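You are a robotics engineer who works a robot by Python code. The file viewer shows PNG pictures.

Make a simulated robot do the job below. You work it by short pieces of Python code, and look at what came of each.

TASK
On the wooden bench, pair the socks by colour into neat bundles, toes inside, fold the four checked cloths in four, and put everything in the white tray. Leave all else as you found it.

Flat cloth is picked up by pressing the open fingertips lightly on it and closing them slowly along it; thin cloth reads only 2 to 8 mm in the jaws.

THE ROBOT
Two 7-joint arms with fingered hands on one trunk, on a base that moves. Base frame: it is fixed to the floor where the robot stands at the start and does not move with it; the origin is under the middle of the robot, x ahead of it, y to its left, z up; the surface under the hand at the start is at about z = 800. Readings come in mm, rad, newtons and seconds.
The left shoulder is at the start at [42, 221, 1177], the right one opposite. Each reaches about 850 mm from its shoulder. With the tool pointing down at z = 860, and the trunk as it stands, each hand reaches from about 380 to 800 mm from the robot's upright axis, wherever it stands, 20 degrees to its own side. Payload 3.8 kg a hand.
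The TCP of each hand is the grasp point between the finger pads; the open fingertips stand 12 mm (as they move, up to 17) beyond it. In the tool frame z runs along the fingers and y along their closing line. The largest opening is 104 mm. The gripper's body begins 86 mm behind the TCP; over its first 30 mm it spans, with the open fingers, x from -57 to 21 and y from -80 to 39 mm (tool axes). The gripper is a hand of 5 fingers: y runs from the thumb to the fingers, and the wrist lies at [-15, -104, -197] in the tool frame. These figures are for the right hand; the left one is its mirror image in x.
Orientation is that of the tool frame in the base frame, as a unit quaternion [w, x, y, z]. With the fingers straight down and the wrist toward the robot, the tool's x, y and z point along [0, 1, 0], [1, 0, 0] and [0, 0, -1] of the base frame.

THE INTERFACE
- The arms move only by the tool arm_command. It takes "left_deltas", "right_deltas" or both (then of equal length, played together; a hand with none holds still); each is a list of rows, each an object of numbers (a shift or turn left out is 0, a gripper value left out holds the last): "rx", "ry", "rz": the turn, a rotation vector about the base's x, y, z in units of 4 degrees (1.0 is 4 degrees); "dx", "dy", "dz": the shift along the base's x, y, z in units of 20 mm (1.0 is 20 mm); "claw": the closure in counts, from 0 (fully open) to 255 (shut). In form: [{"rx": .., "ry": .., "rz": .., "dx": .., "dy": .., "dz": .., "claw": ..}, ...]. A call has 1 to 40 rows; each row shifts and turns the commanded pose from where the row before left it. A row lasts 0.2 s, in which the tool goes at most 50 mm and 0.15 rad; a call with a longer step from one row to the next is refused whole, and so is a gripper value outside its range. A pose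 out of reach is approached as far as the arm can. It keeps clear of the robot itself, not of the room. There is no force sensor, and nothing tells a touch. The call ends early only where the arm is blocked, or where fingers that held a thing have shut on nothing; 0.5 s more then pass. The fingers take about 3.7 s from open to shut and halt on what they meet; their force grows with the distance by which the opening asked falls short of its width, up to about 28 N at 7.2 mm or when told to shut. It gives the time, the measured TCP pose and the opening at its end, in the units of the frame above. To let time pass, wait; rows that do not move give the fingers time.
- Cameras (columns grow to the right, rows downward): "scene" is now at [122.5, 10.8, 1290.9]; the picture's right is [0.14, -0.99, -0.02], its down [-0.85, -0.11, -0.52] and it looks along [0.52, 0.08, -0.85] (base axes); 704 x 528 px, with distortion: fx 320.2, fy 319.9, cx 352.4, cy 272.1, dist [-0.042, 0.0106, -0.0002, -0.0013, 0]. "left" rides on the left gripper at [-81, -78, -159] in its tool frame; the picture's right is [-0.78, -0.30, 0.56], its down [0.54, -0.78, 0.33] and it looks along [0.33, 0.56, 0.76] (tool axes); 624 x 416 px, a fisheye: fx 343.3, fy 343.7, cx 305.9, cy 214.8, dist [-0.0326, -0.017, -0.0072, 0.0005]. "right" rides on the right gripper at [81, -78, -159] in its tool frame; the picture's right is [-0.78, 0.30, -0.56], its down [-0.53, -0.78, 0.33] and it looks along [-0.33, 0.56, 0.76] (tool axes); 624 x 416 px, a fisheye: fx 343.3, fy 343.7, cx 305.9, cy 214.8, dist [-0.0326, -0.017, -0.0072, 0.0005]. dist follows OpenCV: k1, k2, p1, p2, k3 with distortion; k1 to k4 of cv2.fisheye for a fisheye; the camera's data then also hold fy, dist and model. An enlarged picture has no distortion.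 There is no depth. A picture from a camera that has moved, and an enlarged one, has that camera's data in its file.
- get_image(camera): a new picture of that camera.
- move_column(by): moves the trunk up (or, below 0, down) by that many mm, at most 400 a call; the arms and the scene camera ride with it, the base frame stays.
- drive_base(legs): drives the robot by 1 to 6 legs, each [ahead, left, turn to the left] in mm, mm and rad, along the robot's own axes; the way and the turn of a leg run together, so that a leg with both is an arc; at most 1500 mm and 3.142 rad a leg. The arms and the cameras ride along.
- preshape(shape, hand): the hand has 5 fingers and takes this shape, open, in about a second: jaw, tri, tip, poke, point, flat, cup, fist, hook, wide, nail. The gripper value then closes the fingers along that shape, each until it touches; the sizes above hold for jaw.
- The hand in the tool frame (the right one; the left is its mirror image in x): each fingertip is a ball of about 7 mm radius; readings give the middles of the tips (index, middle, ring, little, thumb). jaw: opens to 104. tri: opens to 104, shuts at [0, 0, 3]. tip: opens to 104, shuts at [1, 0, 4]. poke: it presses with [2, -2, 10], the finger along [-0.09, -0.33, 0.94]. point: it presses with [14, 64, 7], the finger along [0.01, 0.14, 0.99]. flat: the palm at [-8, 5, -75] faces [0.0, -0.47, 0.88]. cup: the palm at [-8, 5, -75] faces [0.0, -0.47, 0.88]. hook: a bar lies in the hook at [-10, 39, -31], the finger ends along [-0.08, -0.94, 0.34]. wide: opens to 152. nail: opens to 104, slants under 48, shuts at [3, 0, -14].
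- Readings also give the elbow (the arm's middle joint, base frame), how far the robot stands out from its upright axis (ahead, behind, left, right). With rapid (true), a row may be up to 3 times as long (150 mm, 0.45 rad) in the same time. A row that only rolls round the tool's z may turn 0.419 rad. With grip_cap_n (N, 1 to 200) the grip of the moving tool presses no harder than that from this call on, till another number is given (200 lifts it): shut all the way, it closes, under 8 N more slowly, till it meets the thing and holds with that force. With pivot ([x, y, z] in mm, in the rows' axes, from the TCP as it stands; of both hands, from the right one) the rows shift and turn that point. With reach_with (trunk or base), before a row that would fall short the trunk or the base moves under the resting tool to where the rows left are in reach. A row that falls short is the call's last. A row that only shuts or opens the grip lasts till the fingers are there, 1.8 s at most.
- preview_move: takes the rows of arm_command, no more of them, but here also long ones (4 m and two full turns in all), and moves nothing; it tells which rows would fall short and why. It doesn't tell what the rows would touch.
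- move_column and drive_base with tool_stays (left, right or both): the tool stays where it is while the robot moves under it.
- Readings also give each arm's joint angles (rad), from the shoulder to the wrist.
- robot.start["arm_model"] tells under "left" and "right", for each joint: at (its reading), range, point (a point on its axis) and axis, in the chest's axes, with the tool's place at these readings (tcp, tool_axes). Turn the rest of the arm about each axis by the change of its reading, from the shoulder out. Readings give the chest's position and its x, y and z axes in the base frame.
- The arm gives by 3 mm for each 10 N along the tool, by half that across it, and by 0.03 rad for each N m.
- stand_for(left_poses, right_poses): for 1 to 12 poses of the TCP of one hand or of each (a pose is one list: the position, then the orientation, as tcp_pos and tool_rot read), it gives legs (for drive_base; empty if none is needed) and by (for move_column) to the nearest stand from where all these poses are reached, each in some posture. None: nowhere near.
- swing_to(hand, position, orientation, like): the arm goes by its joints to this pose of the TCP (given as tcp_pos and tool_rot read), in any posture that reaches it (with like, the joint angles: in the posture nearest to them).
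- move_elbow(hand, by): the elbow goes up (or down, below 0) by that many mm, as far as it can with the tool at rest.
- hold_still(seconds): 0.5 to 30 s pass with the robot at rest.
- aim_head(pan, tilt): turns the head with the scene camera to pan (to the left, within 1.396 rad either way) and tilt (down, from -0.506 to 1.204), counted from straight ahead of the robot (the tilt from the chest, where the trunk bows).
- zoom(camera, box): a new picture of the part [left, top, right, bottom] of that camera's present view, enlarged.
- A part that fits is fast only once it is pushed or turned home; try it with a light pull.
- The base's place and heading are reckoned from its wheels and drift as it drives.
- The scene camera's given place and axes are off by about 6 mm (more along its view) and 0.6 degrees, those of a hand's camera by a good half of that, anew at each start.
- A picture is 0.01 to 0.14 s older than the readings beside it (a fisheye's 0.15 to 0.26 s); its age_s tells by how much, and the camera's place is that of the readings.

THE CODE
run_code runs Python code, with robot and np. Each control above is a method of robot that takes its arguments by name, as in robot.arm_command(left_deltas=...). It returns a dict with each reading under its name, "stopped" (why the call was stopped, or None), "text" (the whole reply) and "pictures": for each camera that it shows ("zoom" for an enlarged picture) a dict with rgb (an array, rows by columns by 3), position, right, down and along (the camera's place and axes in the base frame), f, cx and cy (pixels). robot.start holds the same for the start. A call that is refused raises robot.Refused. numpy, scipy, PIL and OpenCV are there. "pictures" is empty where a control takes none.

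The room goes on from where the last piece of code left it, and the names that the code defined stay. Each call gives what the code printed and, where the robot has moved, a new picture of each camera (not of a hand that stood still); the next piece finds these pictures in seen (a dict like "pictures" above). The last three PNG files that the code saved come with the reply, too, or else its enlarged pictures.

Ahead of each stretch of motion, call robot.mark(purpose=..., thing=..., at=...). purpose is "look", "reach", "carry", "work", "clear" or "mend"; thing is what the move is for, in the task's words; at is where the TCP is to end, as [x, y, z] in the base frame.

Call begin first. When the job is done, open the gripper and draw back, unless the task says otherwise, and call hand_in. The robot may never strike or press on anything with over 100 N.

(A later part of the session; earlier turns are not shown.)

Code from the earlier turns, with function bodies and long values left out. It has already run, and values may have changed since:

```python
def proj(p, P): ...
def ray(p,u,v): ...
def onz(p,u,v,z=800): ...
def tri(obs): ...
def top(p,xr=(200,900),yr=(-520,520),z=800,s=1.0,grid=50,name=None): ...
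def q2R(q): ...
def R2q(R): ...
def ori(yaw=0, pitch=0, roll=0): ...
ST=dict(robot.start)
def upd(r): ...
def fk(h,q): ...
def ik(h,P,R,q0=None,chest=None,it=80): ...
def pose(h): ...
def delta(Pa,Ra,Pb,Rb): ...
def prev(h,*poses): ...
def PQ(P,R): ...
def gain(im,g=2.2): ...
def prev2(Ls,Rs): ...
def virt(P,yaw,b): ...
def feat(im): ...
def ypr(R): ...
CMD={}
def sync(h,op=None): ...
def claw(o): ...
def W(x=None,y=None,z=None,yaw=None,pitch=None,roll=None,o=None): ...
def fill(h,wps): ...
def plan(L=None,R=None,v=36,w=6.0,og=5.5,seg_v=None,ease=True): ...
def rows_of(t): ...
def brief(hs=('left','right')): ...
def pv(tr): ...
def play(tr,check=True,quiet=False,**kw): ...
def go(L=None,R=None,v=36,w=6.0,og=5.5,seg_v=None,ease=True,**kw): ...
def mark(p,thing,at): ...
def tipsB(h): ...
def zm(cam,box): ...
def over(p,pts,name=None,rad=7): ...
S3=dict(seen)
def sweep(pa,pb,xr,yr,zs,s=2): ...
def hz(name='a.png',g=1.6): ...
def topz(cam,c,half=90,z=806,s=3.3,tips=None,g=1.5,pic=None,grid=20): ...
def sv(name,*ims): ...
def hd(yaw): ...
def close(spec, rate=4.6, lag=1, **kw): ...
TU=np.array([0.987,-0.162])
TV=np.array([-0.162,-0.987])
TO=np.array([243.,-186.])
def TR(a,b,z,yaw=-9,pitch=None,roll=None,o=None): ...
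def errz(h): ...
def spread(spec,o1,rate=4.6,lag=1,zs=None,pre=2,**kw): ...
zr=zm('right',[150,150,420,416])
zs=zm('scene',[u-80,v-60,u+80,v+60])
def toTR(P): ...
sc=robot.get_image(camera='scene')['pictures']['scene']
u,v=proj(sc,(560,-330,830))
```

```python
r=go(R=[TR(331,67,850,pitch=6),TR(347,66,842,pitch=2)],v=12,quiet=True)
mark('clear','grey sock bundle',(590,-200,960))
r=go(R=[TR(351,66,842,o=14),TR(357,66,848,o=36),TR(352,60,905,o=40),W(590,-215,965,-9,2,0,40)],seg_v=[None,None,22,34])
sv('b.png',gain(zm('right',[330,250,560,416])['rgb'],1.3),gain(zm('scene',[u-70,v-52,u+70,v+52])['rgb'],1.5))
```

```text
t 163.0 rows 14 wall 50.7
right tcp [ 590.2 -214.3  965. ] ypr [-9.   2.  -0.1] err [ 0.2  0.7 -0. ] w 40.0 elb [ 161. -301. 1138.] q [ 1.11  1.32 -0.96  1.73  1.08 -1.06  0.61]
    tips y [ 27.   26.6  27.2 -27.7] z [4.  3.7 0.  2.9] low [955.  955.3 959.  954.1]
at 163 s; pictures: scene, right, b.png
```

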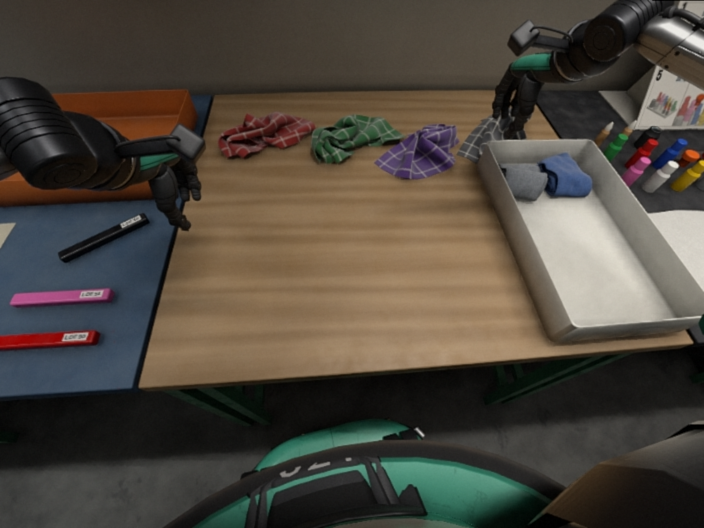

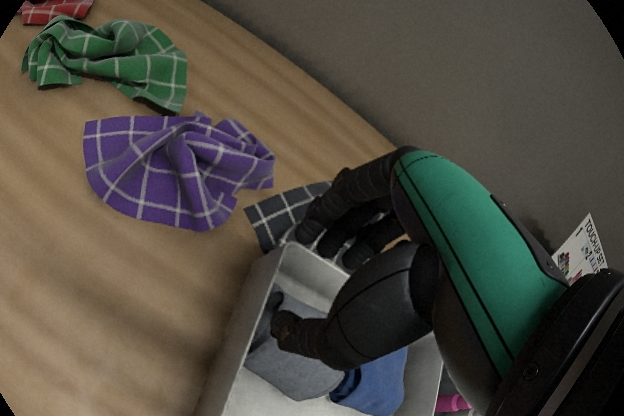

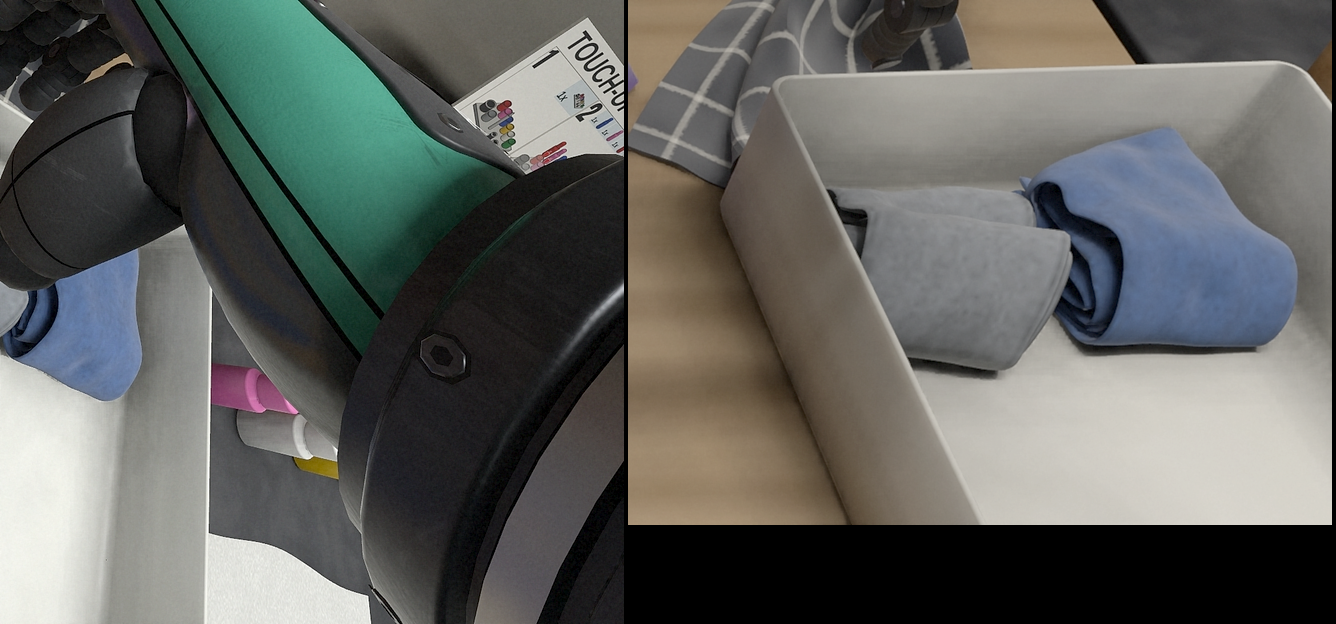

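```python
sv('a.png',gain(zm('right',[230,270,370,410])['rgb'],1.5),gain(zm('scene',[492,145,562,205])['rgb'],1.5))
sv('b.png',gain(zm('right',[70,70,290,260])['rgb'],1.5),gain(zm('scene',[365,110,475,190])['rgb'],1.5))
sv('c.png',topz('right',(740,-140),half=150,z=806,s=2.2,grid=50),topz('scene',(740,-140),half=150,z=802,s=2.2,grid=50))
```

```text
at 163 s; pictures: a.png, b.png, c.png
```

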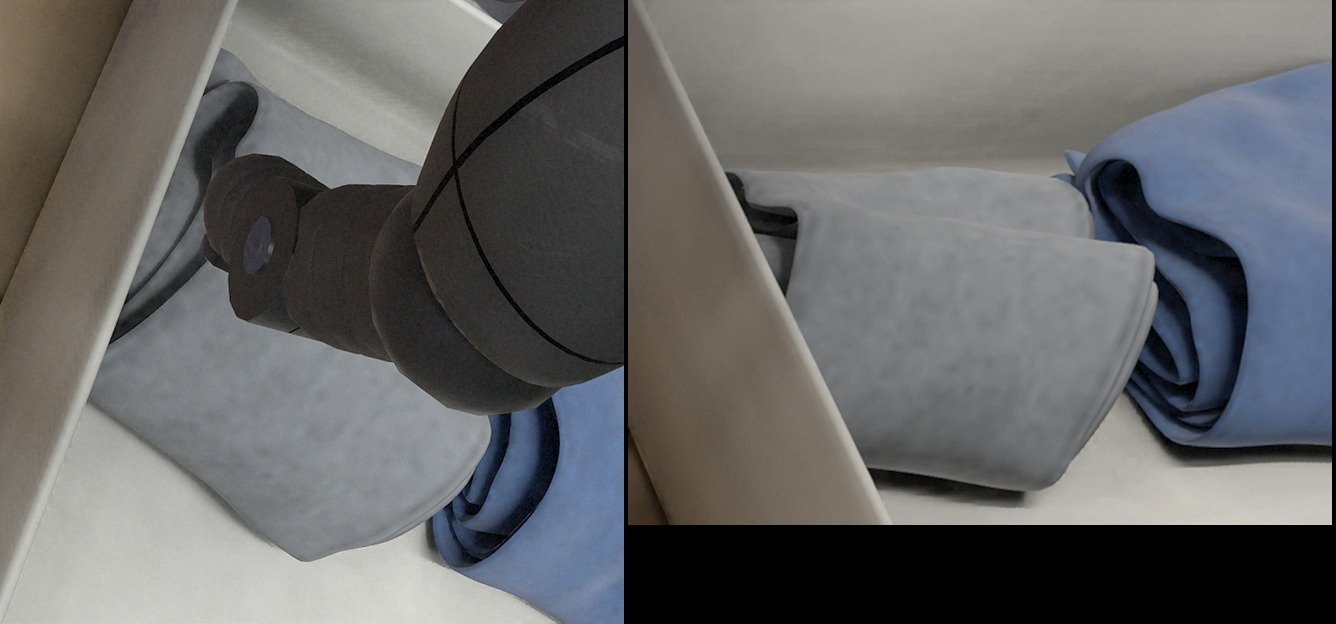

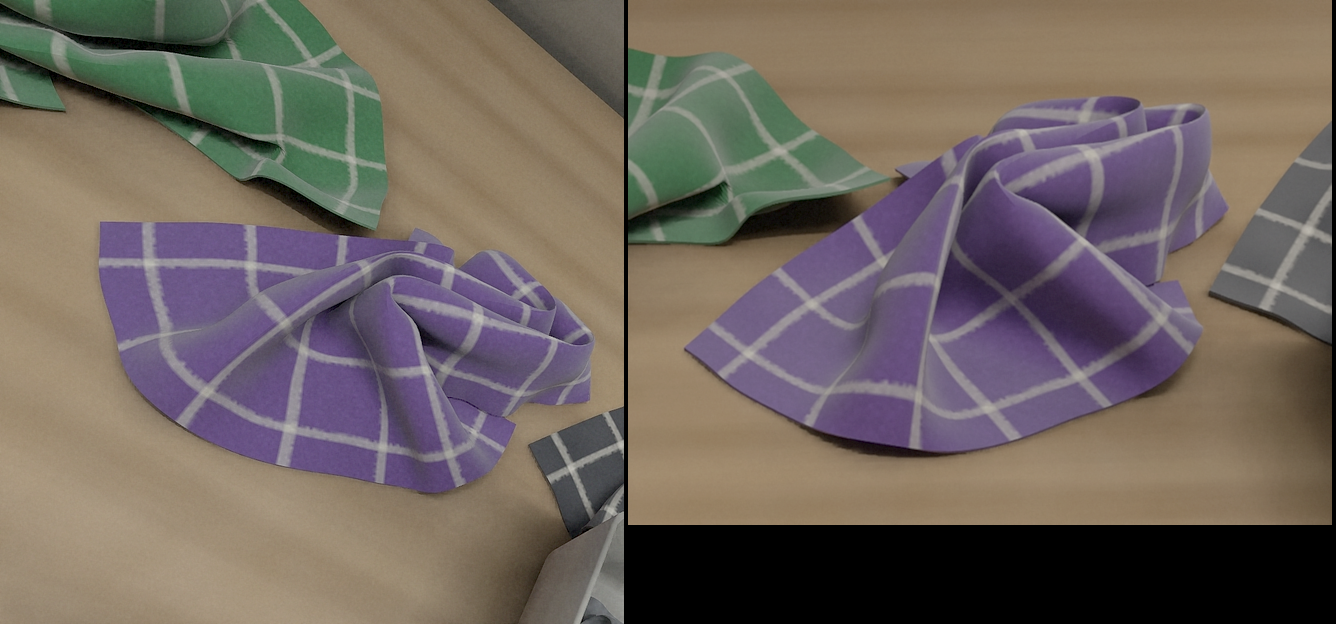

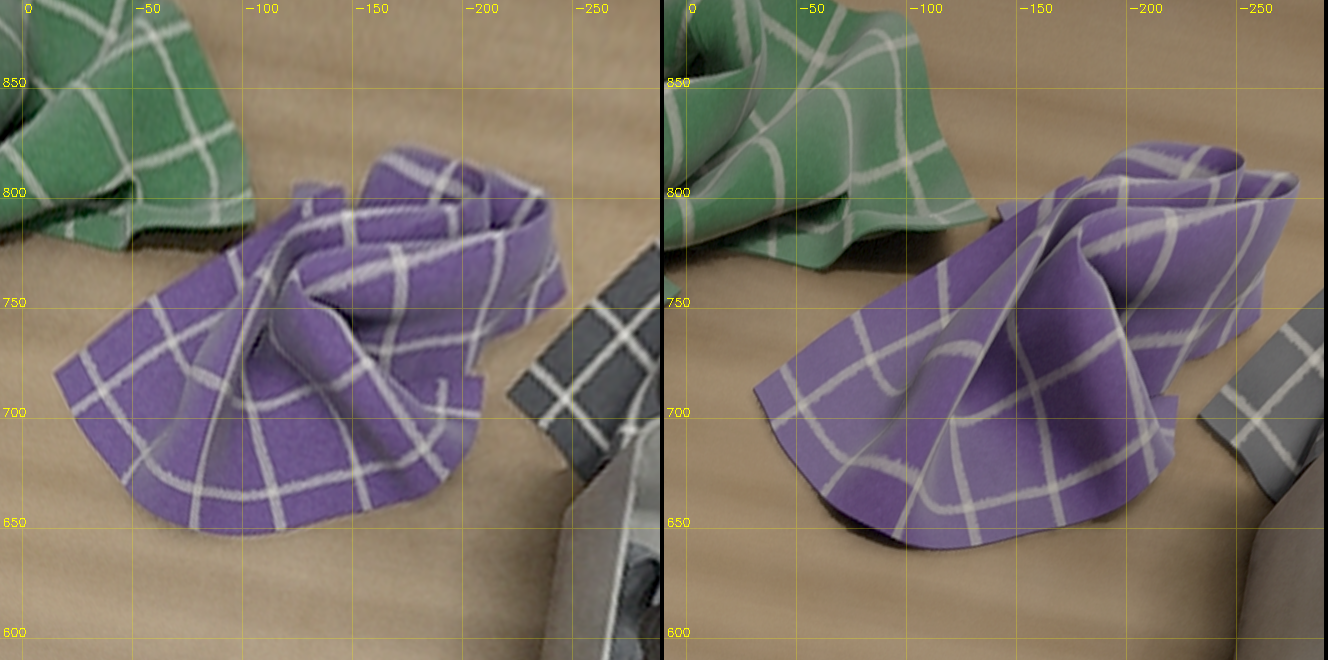

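```python
for x in (760,790,820,850,880,910,940,980):
    t=prev('right',((x,-30,815),ori(0))); print(x,t.split('\n')[0][:260])
sv('a.png',gain(S3['left']['rgb'],1.8))
sv('b.png',gain(zm('scene',[205,95,325,175])['rgb'],1.4),gain(zm('scene',[300,95,420,175])['rgb'],1.4))
sv('c.png',topz('scene',(820,-80),half=430,z=802,s=1.5,grid=50)[330:950])
```

```text
760 every row is in reach
790 right hand would fall short: row 1 (row 1: the arm is stretched; short by 18.0 mm and 0.017 rad; the last pose is in reach with the trunk moved by -150.0 mm; with reach_with the robot looks for a place from which the rows are in reach)
820 right hand would fall short: row 1 (row 1: the arm is stretched; short by 55.0 mm and 0.017 rad; the last pose is in reach with the trunk moved by -200.0 mm; with reach_with the robot looks for a place from which the rows are in reach)
850 right hand would fall short: row 1 (row 1: the arm is stretched; short by 89.0 mm and 0.035 rad; the last pose is in reach with the trunk moved by -150.0 mm; with reach_with the robot looks for a place from which the rows are in reach)
880 right hand would fall short: row 1 (row 1: the arm is stretched; short by 123.0 mm and 0.052 rad; the last pose is in reach with the trunk moved by -250.0 mm; with reach_with the robot looks for a place from which the rows are in reach)
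910 right hand would fall short: row 1 (row 1: the arm is stretched; short by 154.0 mm and 0.052 rad; no clear posture reaches the last pose from here; it does with the base 100.0 mm ahead and 0.0 to the left and the trunk moved by -150.0; with reach_with the robo
940 right hand would fall short: row 1 (row 1: the arm is stretched; short by 186.0 mm and 0.07 rad; no clear posture reaches the last pose from here; it does with the base 200.0 mm ahead and 0.0 to the left and the trunk moved by -150.0; with reach_with the robot
980 right hand would fall short: row 1 (row 1: the arm is stretched; short by 227.0 mm and 0.087 rad; no clear posture reaches the last pose from here; it does with the base 200.0 mm ahead and 0.0 to the left and the trunk moved by -150.0; with reach_with the robo
at 163 s; pictures: scene, a.png, b.png, c.png
```

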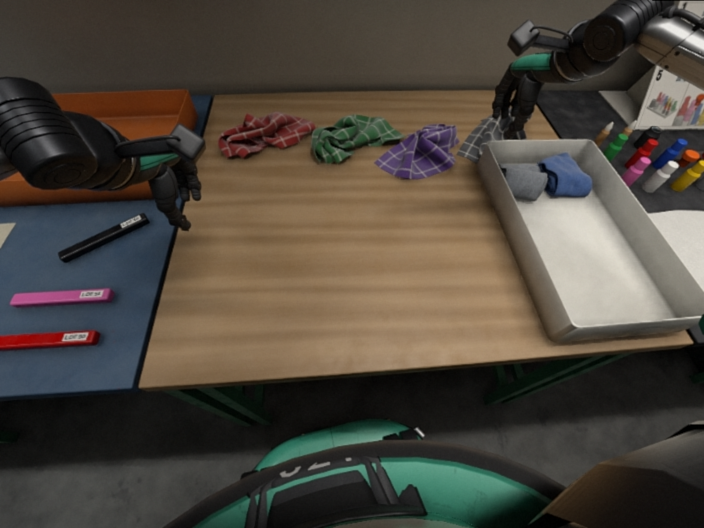

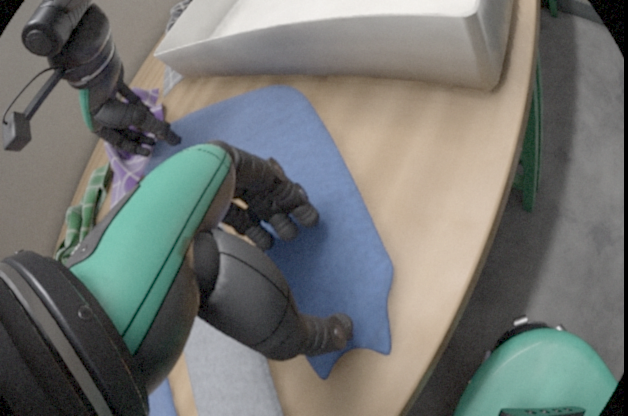

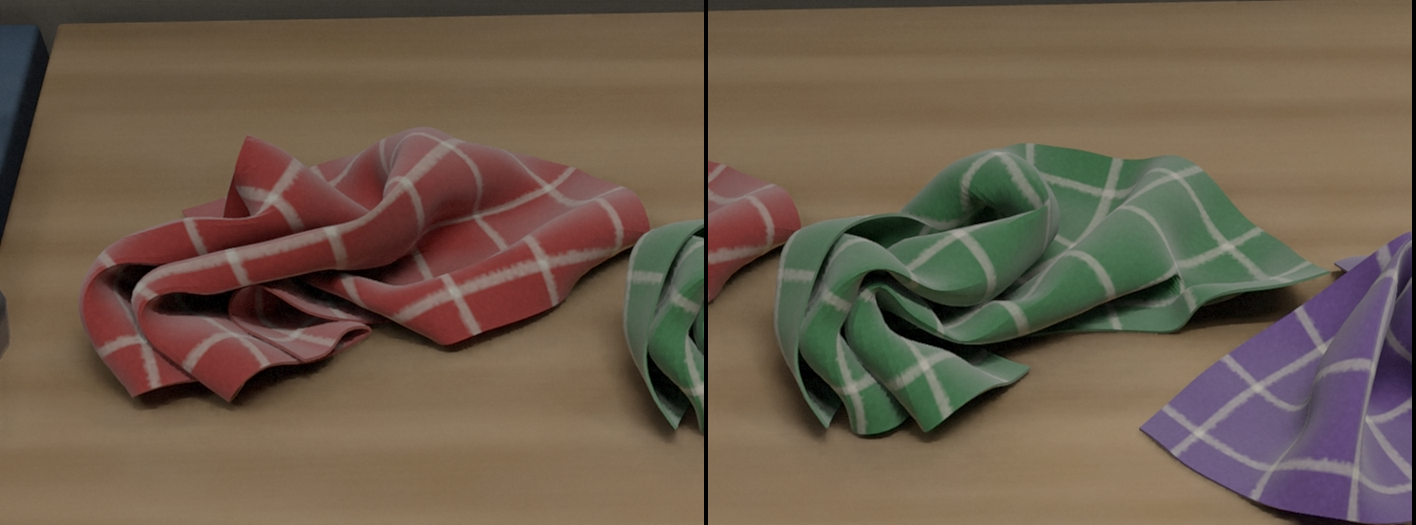

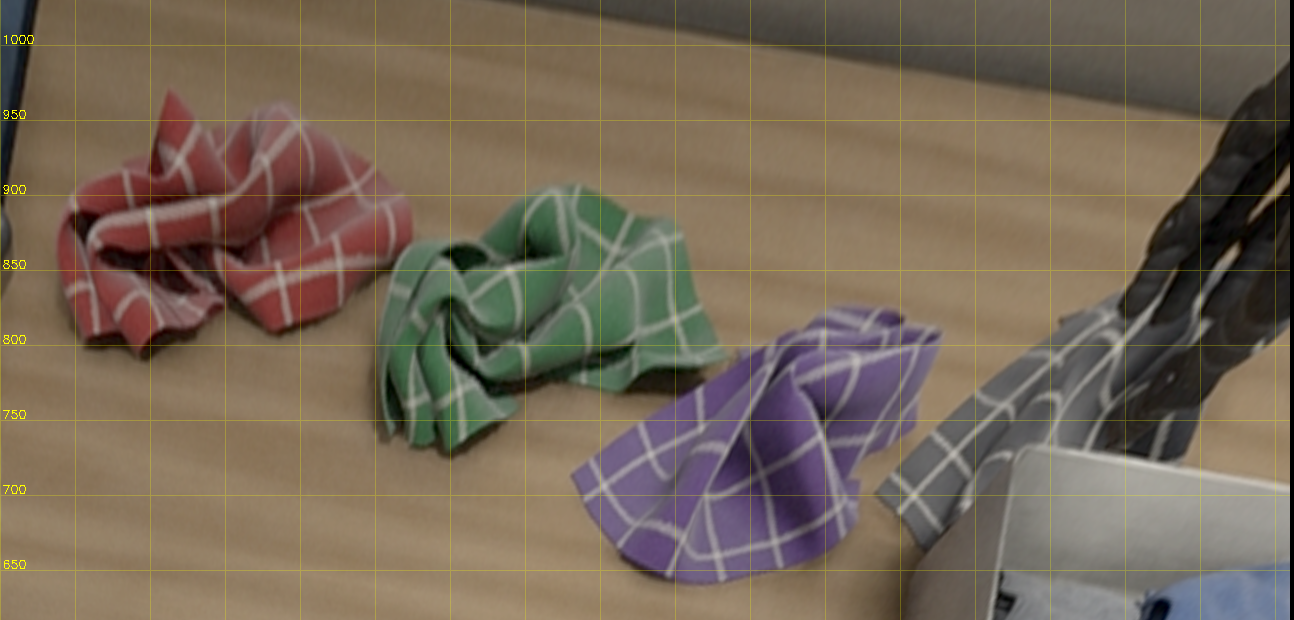

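```python
mark('reach','purple cloth',(590,-215,965))
r=upd(robot.drive_base(legs=[[44,-216,-0.139]],tool_stays='right')); print(r['stopped'])
r=upd(robot.aim_head(pan=-0.03,tilt=0.88))
sync('left'); sync('right'); brief()
print({k:ST[k] for k in ['robot x, y, heading','chest position','chest axes','stands out','trunk travel left (down, up)']})
```

```text
None
left tcp [563.2  38.  935.1] ypr [-17.8   0.1  -0.2] err [0. 0. 0.] w 41.6 elb [ 340.  388. 1134.] q [ 1.42  1.   -1.42  2.12  0.86 -1.22  1.04]
    tips y [ 27.2  27.3  29.3 -29.8] z [4.  3.7 0.2 2.8] low [924.2 924.4 927.8 925.2]
right tcp [ 589.9 -219.4  964.8] ypr [-9.1  1.8 -0.2] err [0. 0. 0.] w 40.0 elb [ 261. -453. 1089.] q [ 1.24  0.72 -1.12  1.89  0.71 -1.47  1.03]
    tips y [ 27.   26.6  27.2 -27.7] z [4.  3.7 0.  2.9] low [954.6 955.  958.7 954. ]
{'robot x, y, heading': [58.5, -23.7, -0.138], 'chest position': [60.3, -26.0, 1181.7], 'chest axes': [[0.984, -0.1408, -0.1093], [0.1417, 0.9899, 0.0], [0.1082, -0.0155, 0.994]], 'stands out': [620.0, 380.0, 520.0, 470.0], 'trunk travel left (down, up)': [-254.0, 203.0]}
at 169 s; pictures: scene, right, left
```

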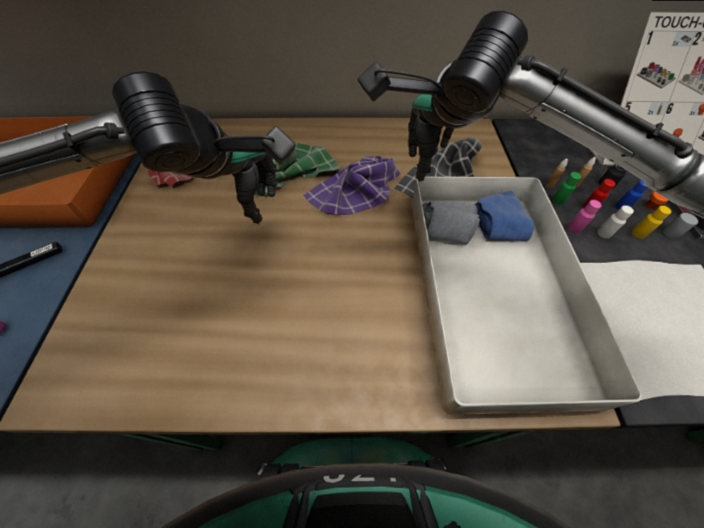

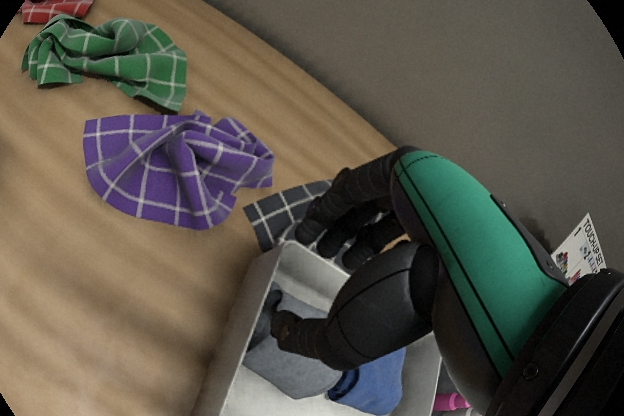

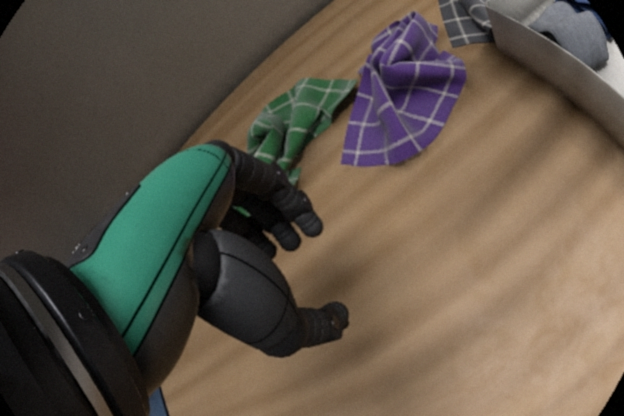

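```python
sv('a.png',topz('left',(720,-110),half=130,z=801,s=1.9,grid=20),topz('scene',(720,-110),half=130,z=801,s=1.9,grid=20),topz('right',(720,-110),half=130,z=805,s=1.9,grid=20))
```

```text
at 169 s; pictures: a.png
```

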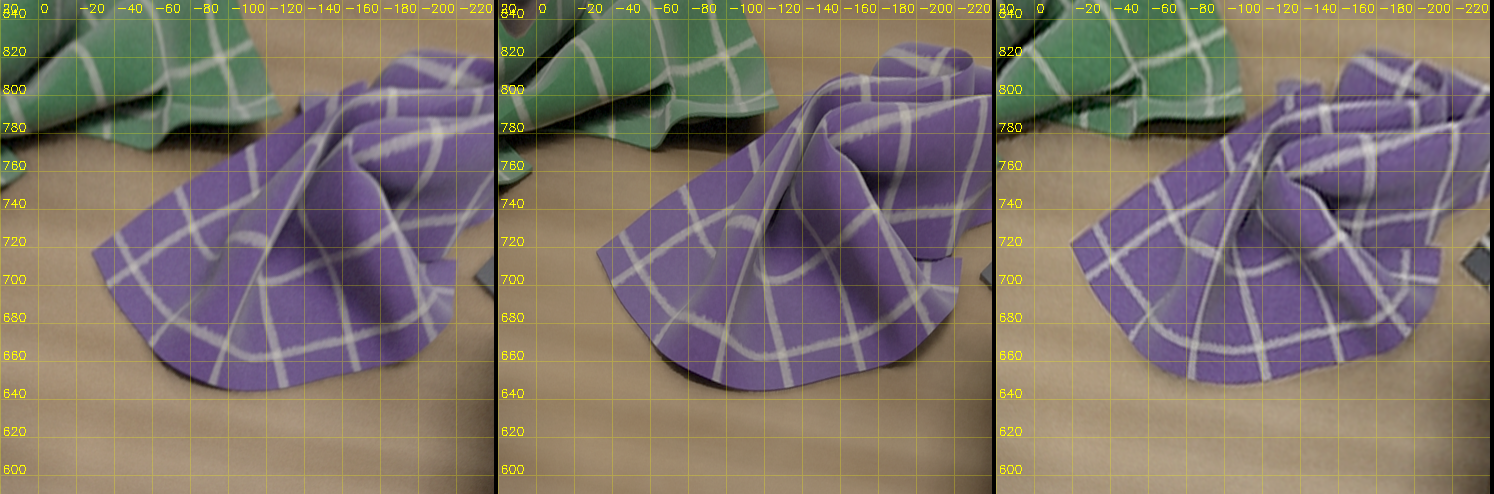

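```python
mark('reach','purple cloth, corner',(723,-66,809))
r=go(L=[W(680,-25,885,-52,1,0,36),W(723,-66,832,-68,1.3,0,36)])
sv('a.png',topz('left',(720,-70),half=80,z=801,s=3.6,tips=tipsB('left')))
```

```text
t 171.7 rows 10 wall 2.3
left tcp [722.8 -67.  832.6] ypr [-68.2   1.5  -0.1] err [-0.2 -1.   0.6] w 36.5 elb [ 410.  192. 1085.] q [ 1.33  0.25 -1.3   0.7   1.69 -0.91 -0.82]
    tips y [ 24.4  24.8  26.  -26.7] z [ 4.1  2.9 -0.4  3. ] low [822.1 823.3 826.7 821.9]
at 172 s; pictures: scene, left, a.png
```

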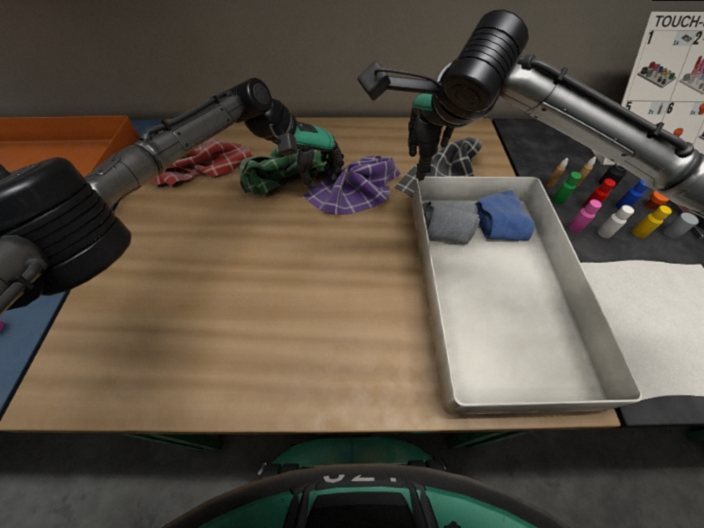

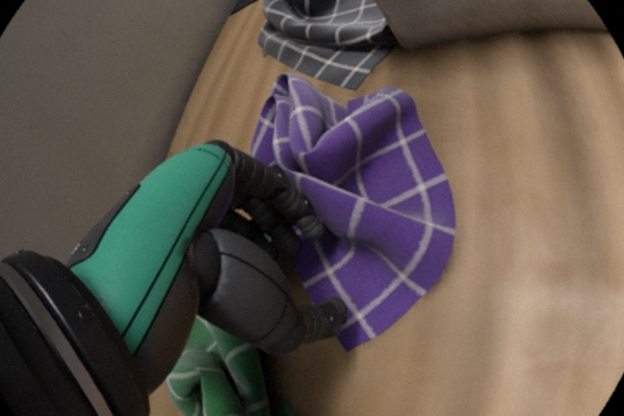

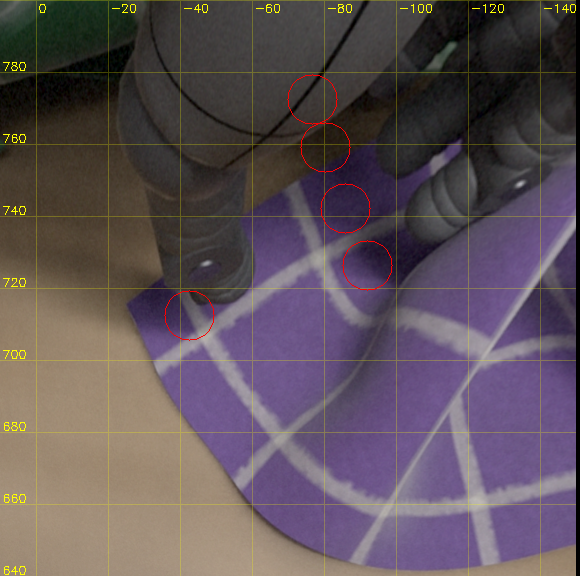

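```python
r=go(L=[W(z=818),W(z=807.5)],seg_v=[10,7])
if errz('left')>2.4:
    r=close({'left':0.5},lag=2)
sv('a.png',gain(zm('left',[220,170,440,390])['rgb'],1.5),gain(zm('right',[60,70,220,230])['rgb'],1.5))
```

```text
t 172.9 rows 4 wall 3.5
left tcp [722.9 -66.6 810.8] ypr [-68.1   1.4   0.1] err [-0.1 -0.6  3.3] w 37.3 elb [ 407.  179. 1077.] q [ 1.3   0.2  -1.28  0.61  1.7  -0.89 -0.88]
    tips y [ 24.4  24.8  26.  -26.5] z [ 4.1  2.9 -0.4  2.6] low [800.3 801.5 804.9 800.5]
t 175.6 rows 10 wall 9.1
left tcp [725.1 -74.4 810.4] ypr [-68.1   1.5   0.1] err [-0.9 -1.   2.9] w 4.9 elb [ 407.  167. 1078.] q [ 1.31  0.16 -1.27  0.55  1.7  -0.89 -0.91]
    tips y [11.2  9.3  5.9 -1.3] z [ 4.2  4.7  0.8 -0.3] low [799.5 799.  802.8 803.7]
at 176 s; pictures: scene, left, a.png
```

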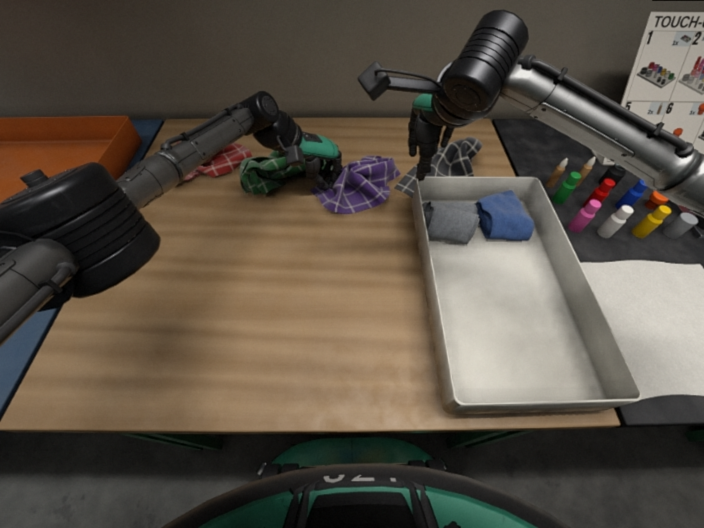

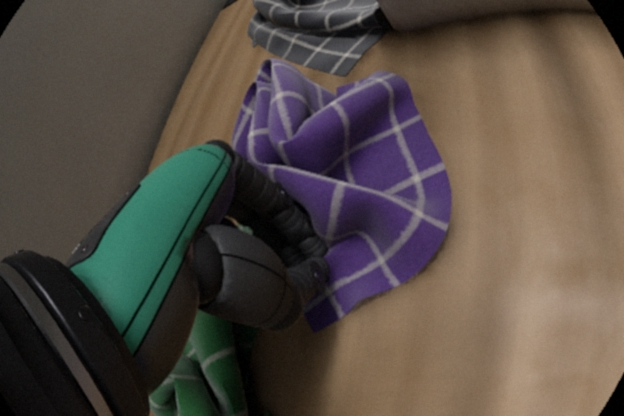

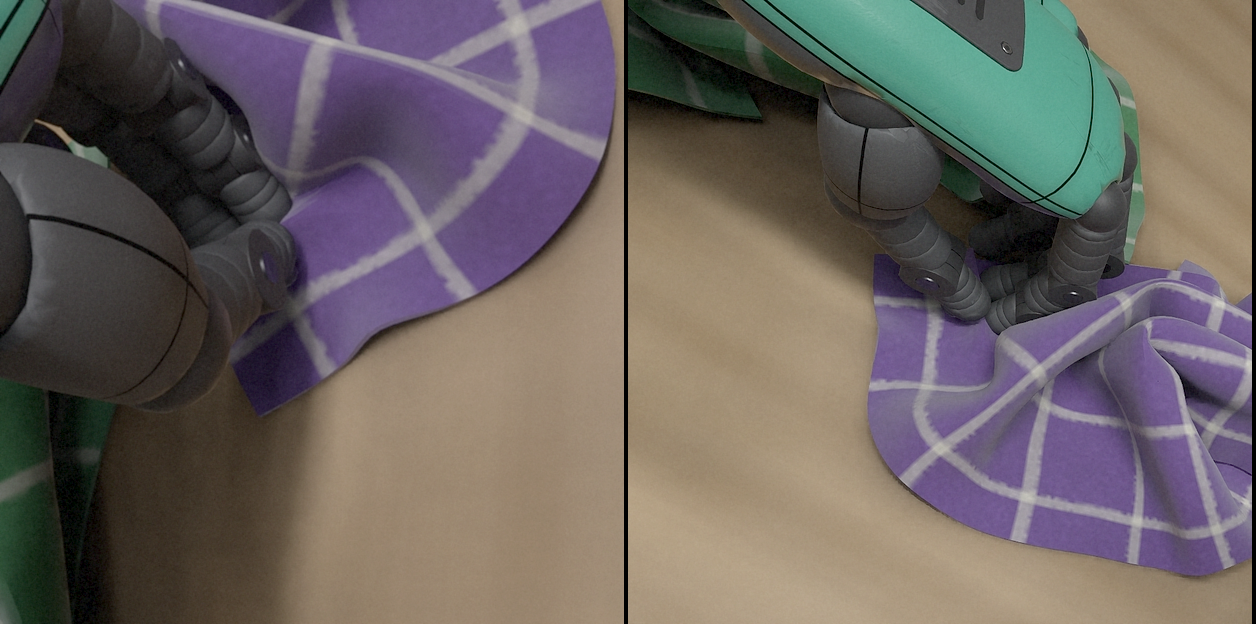

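```python
mark('carry','purple cloth',(560,100,850))
r=go(L=[W(720,-68,835),W(680,-20,855,-60,1)],seg_v=[14,22])
sv('a.png',gain(zm('left',[220,130,500,410])['rgb'],1.5),gain(zm('right',[0,50,290,280])['rgb'],1.5))
```

```text
STOPPED stopped in row 7 (left hand): the held thing left the tool; the commanded pose is now the measured one
t 177.2 rows 7 wall 4.0
left tcp [687.7 -29.1 854.1] ypr [-61.8   1.3   0.4] err [0. 0. 0.] w 0.0 elb [ 396.  280. 1093.] q [ 1.33  0.56 -1.39  1.2   1.54 -0.83 -0.41]
    tips y [1.9 1.3 4.1 4.2] z [ 4.8  2.7  0.  -3.5] low [842.3 844.5 847.4 850.7]
at 177 s; pictures: scene, left, a.png
```

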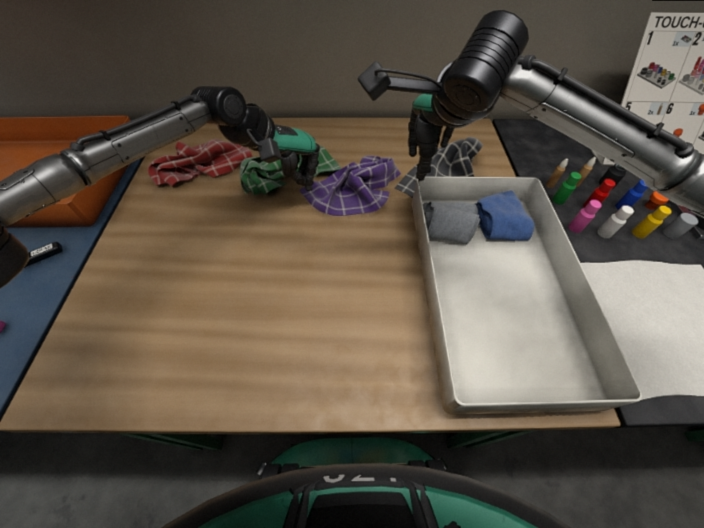

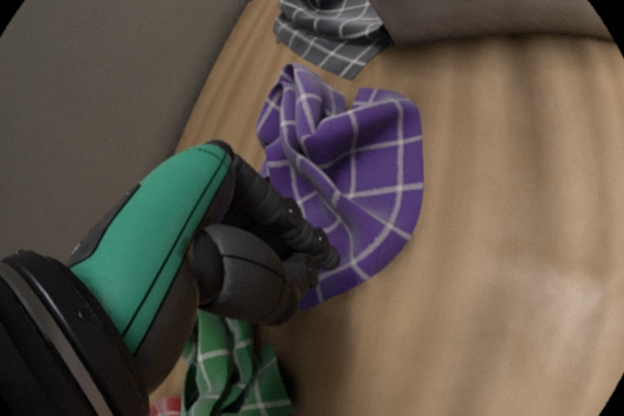

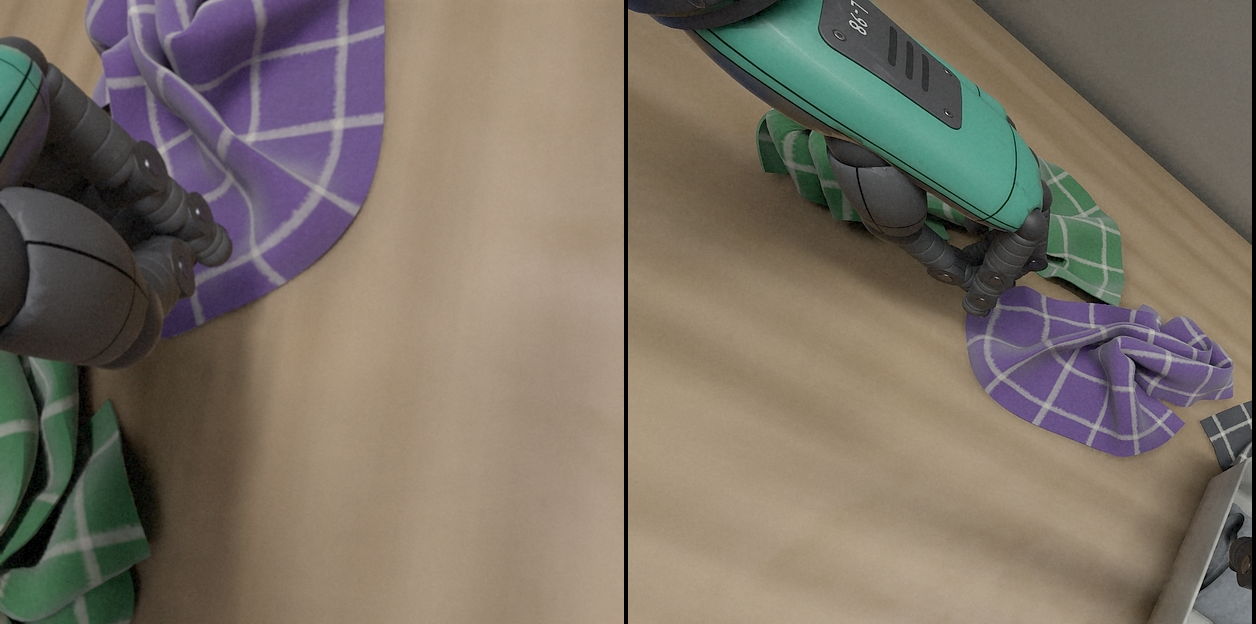

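```python
sv('a.png',topz('left',(720,-80),half=80,z=801,s=3.6),topz('scene',(720,-80),half=80,z=801,s=3.6))
```

```text
at 177 s; pictures: a.png
```

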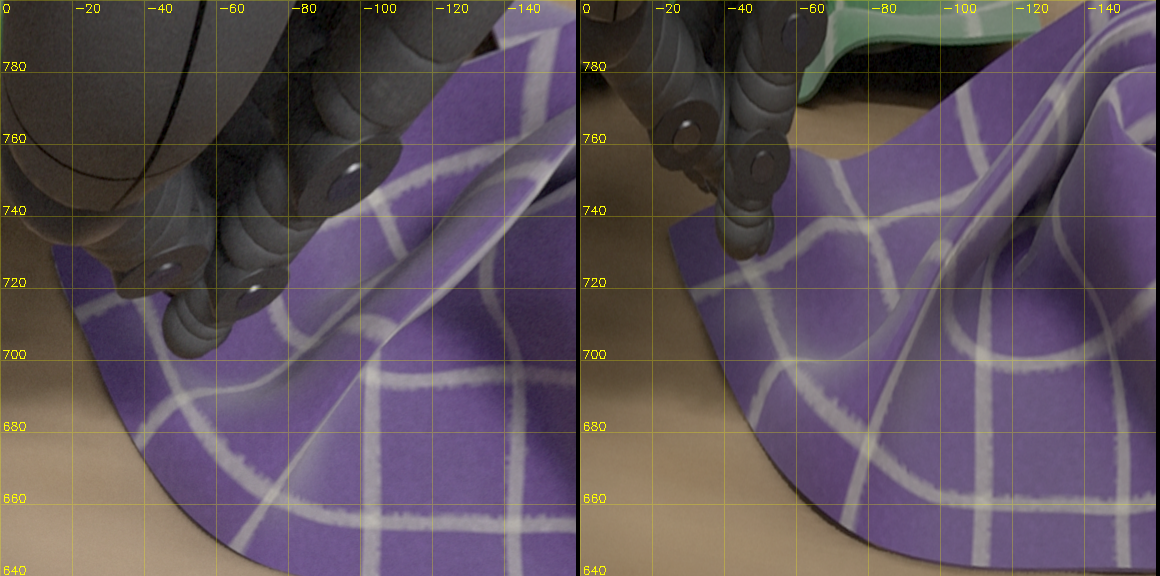

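```python
mark('mend','purple cloth, corner',(732,-58,807))
r=go(L=[W(715,-45,850,-70,3,0,34),W(731,-58,828,-76,3,0,46),W(z=807)],seg_v=[20,20,8])
sv('a.png',topz('left',(720,-70),half=80,z=801,s=3.6,tips=tipsB('left')))
r=go(L=[W(pitch=3.5,o=30)],og=4,ease=False)
sv('b.png',gain(zm('left',[220,170,440,390])['rgb'],1.5),gain(zm('right',[60,70,220,230])['rgb'],1.5))
```

```text
NOT RUN: left hand would fall short: row 11 (row 11: the arm is stretched; short by 8.0 mm and 0.0 rad; the last pose is in reach with the trunk moved by -100.0 mm; with reach_with the robot looks for a place from which the rows are in reach)
Traceback (most recent call last):
  File "code65", line 3, in <module>
    r=go(L=[W(715,-45,850,-70,3,0,34),W(731,-58,828,-76,3,0,46),W(z=807)],seg_v=[20,20,8])
  File "code10", line 73, in go
    def go(L=None,R=None,v=36,w=6.0,og=5.5,seg_v=None,ease=True,**kw): return play(plan(L,R,v,w,og,seg_v,ease),**kw)
                                                                              ~~~~^^^^^^^^^^^^^^^^^^^^^^^^^^^^^^^^^^
  File "code10", line 61, in play
    if 'every row is in reach' not in t: print('NOT RUN:',t); raise RuntimeError('reach')
                                                              ^^^^^^^^^^^^^^^^^^^^^^^^^^^
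RuntimeError: reach
at 177 s; pictures: scene
```

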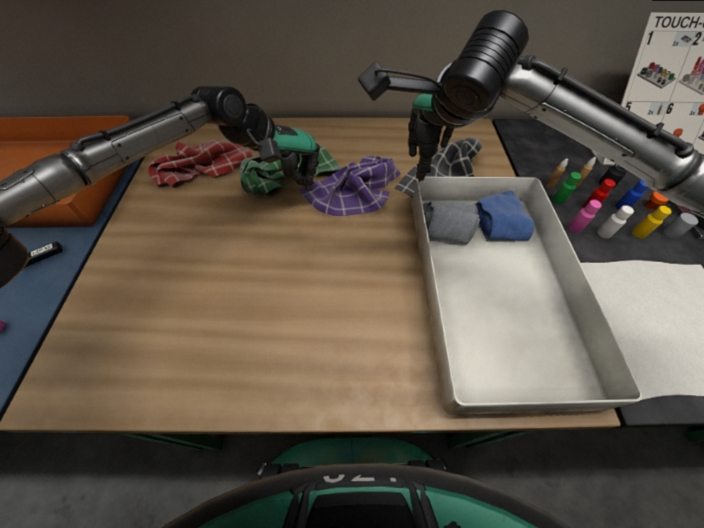

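```python
r=go(L=[W(715,-45,850,-66,3,0,34),W(730,-58,828,-69,3,0,46),W(z=807)],seg_v=[20,20,8])
sv('a.png',topz('left',(720,-70),half=80,z=801,s=3.6,tips=tipsB('left')))
r=go(L=[W(pitch=3.5,o=30)],og=4,ease=False)
sv('b.png',gain(zm('left',[220,170,440,390])['rgb'],1.5),gain(zm('right',[60,70,220,230])['rgb'],1.5))
```

```text
t 180.0 rows 12 wall 3.5
left tcp [730.1 -58.9 812.3] ypr [-68.7   3.1   0.1] err [ 0.1 -0.9  5.3] w 45.4 elb [ 406.  175. 1077.] q [ 1.3   0.19 -1.24  0.54  1.73 -0.9  -0.98]
    tips y [ 29.7  29.4  31.3 -30.6] z [3.8 5.3 0.8 2.8] low [803.1 801.6 806.2 800.9]
t 181.2 rows 4 wall 4.8
left tcp [730.3 -59.2 807.5] ypr [-69.2   3.5  -0.2] err [ 0.3 -1.2  0.5] w 21.6 elb [ 406.  173. 1076.] q [ 1.29  0.18 -1.22  0.52  1.74 -0.91 -1.01]
    tips y [12.5 14.7 15.6 -2.3] z [ 1.9  1.5  0.4 -2.5] low [799.4 799.9 801.  802.9]
at 181 s; pictures: scene, left, a.png, b.png
```

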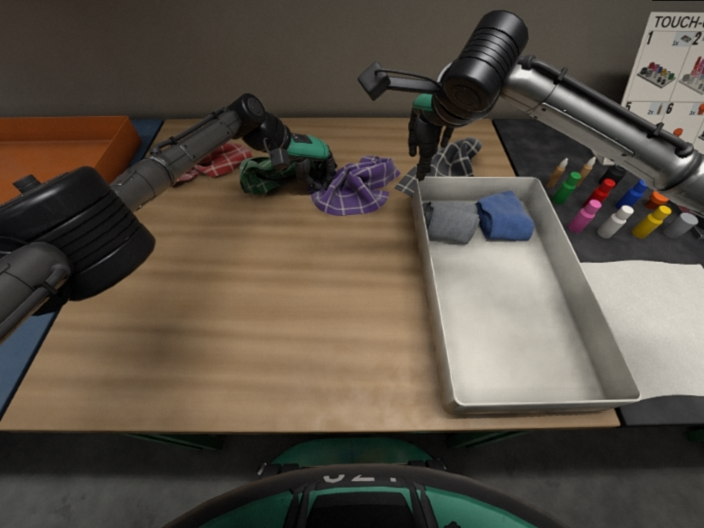

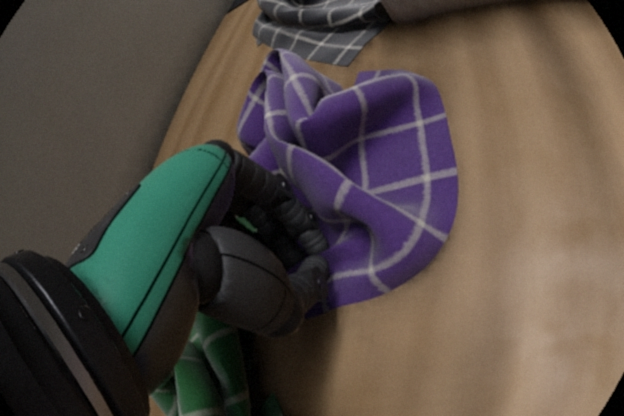

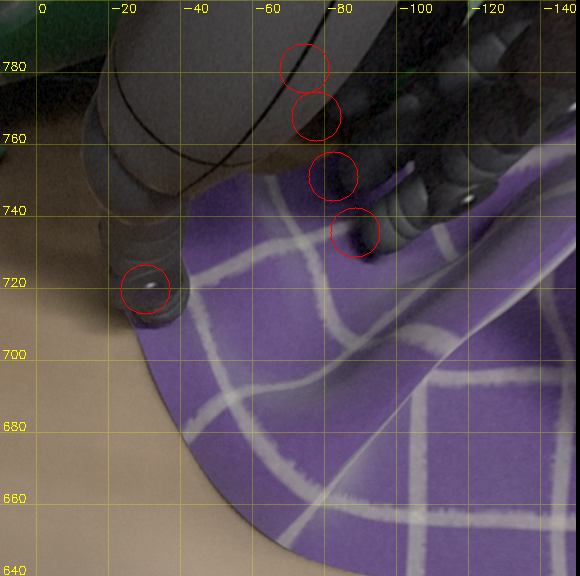

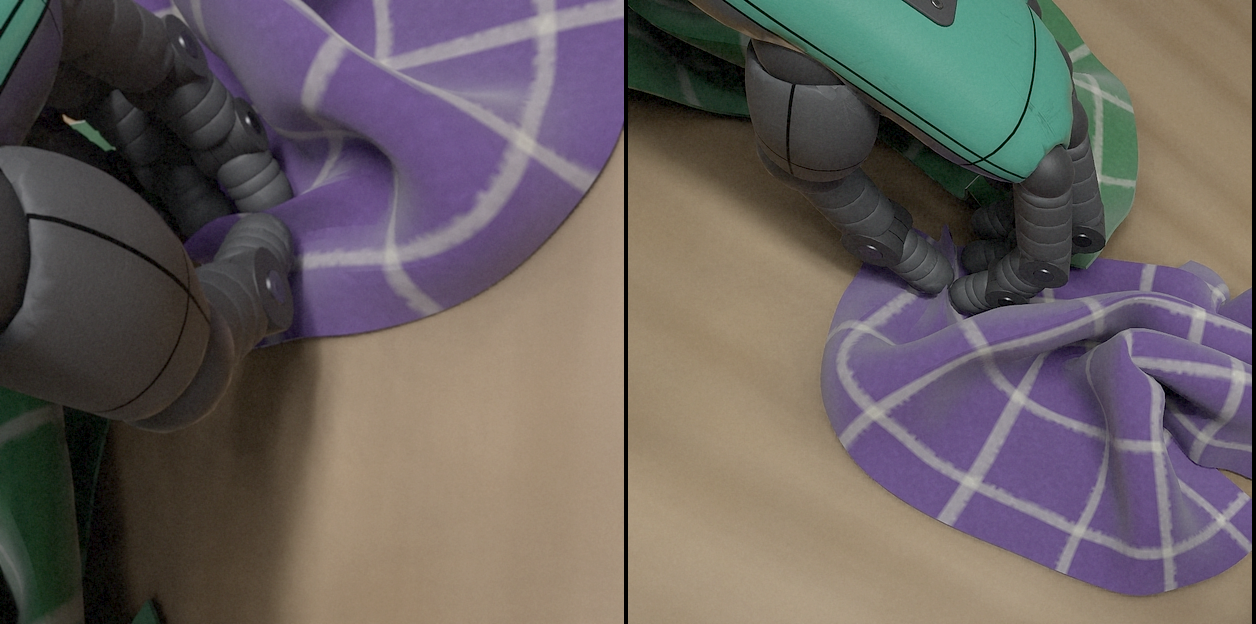

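```python
r=go(L=[W(pitch=3,o=0)],og=5,ease=False,grip_cap_n=7)
sv('b.png',gain(zm('left',[220,170,440,390])['rgb'],1.5),gain(zm('right',[60,70,220,230])['rgb'],1.5))
```

```text
t 183.1 rows 6 wall 5.5
left tcp [730.8 -58.9 809.4] ypr [-69.3   3.3   0.2] err [ 0.8 -0.9  2.4] w 9.5 elb [ 406.  173. 1076.] q [ 1.29  0.18 -1.23  0.53  1.74 -0.91 -1.  ]
    tips y [10.8 11.   7.2 -5.1] z [3.  2.7 0.9 1.2] low [800.  800.4 802.  800.9]
at 183 s; pictures: scene, left, b.png
```

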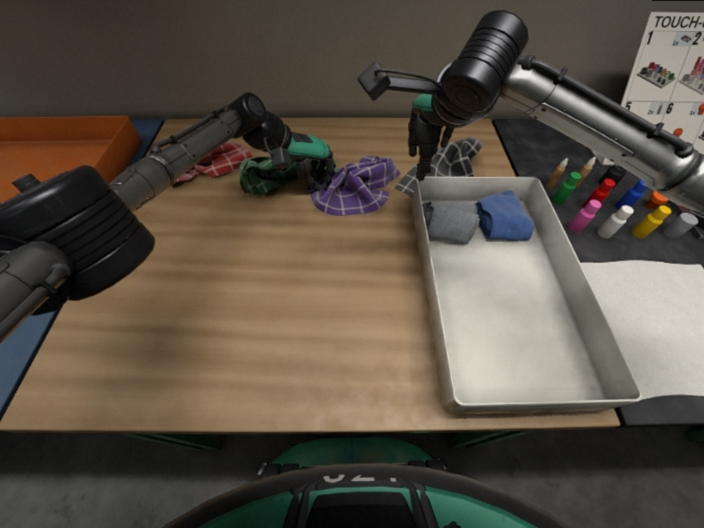

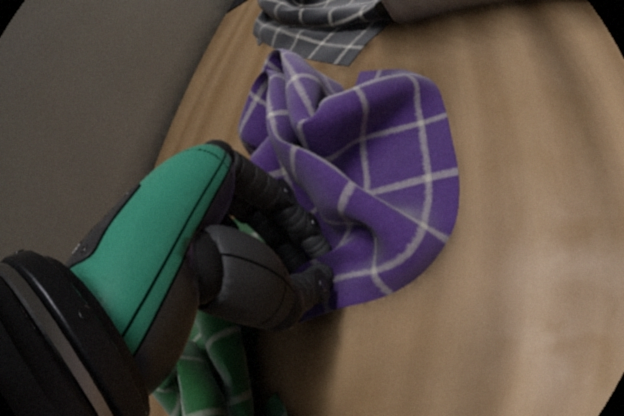

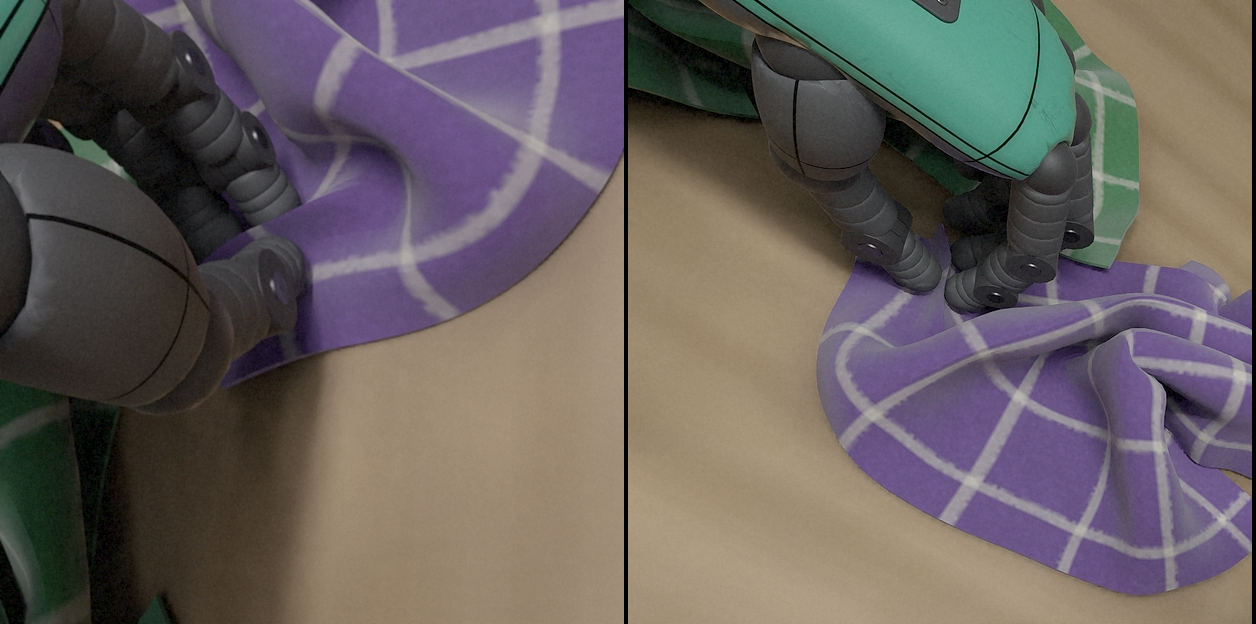

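```python
mark('carry','purple cloth',(560,100,850))
r=go(L=[W(727,-55,832),W(695,-15,850,-62,2)],seg_v=[12,20])
sv('a.png',gain(zm('left',[220,130,500,410])['rgb'],1.5),gain(zm('right',[0,50,290,280])['rgb'],1.5))
```

```text
t 184.8 rows 6 wall 5.9
left tcp [694.8 -15.3 849.1] ypr [-62.1   2.1   0.1] err [-0.2 -0.3 -0.9] w 5.1 elb [ 393.  284. 1089.] q [ 1.31  0.57 -1.36  1.17  1.59 -0.83 -0.49]
    tips y [ 9.8  8.9  4.8 -5.1] z [4.5 3.3 1.2 1.2] low [838.  839.1 841.1 840.7]
at 185 s; pictures: scene, left, a.png
```

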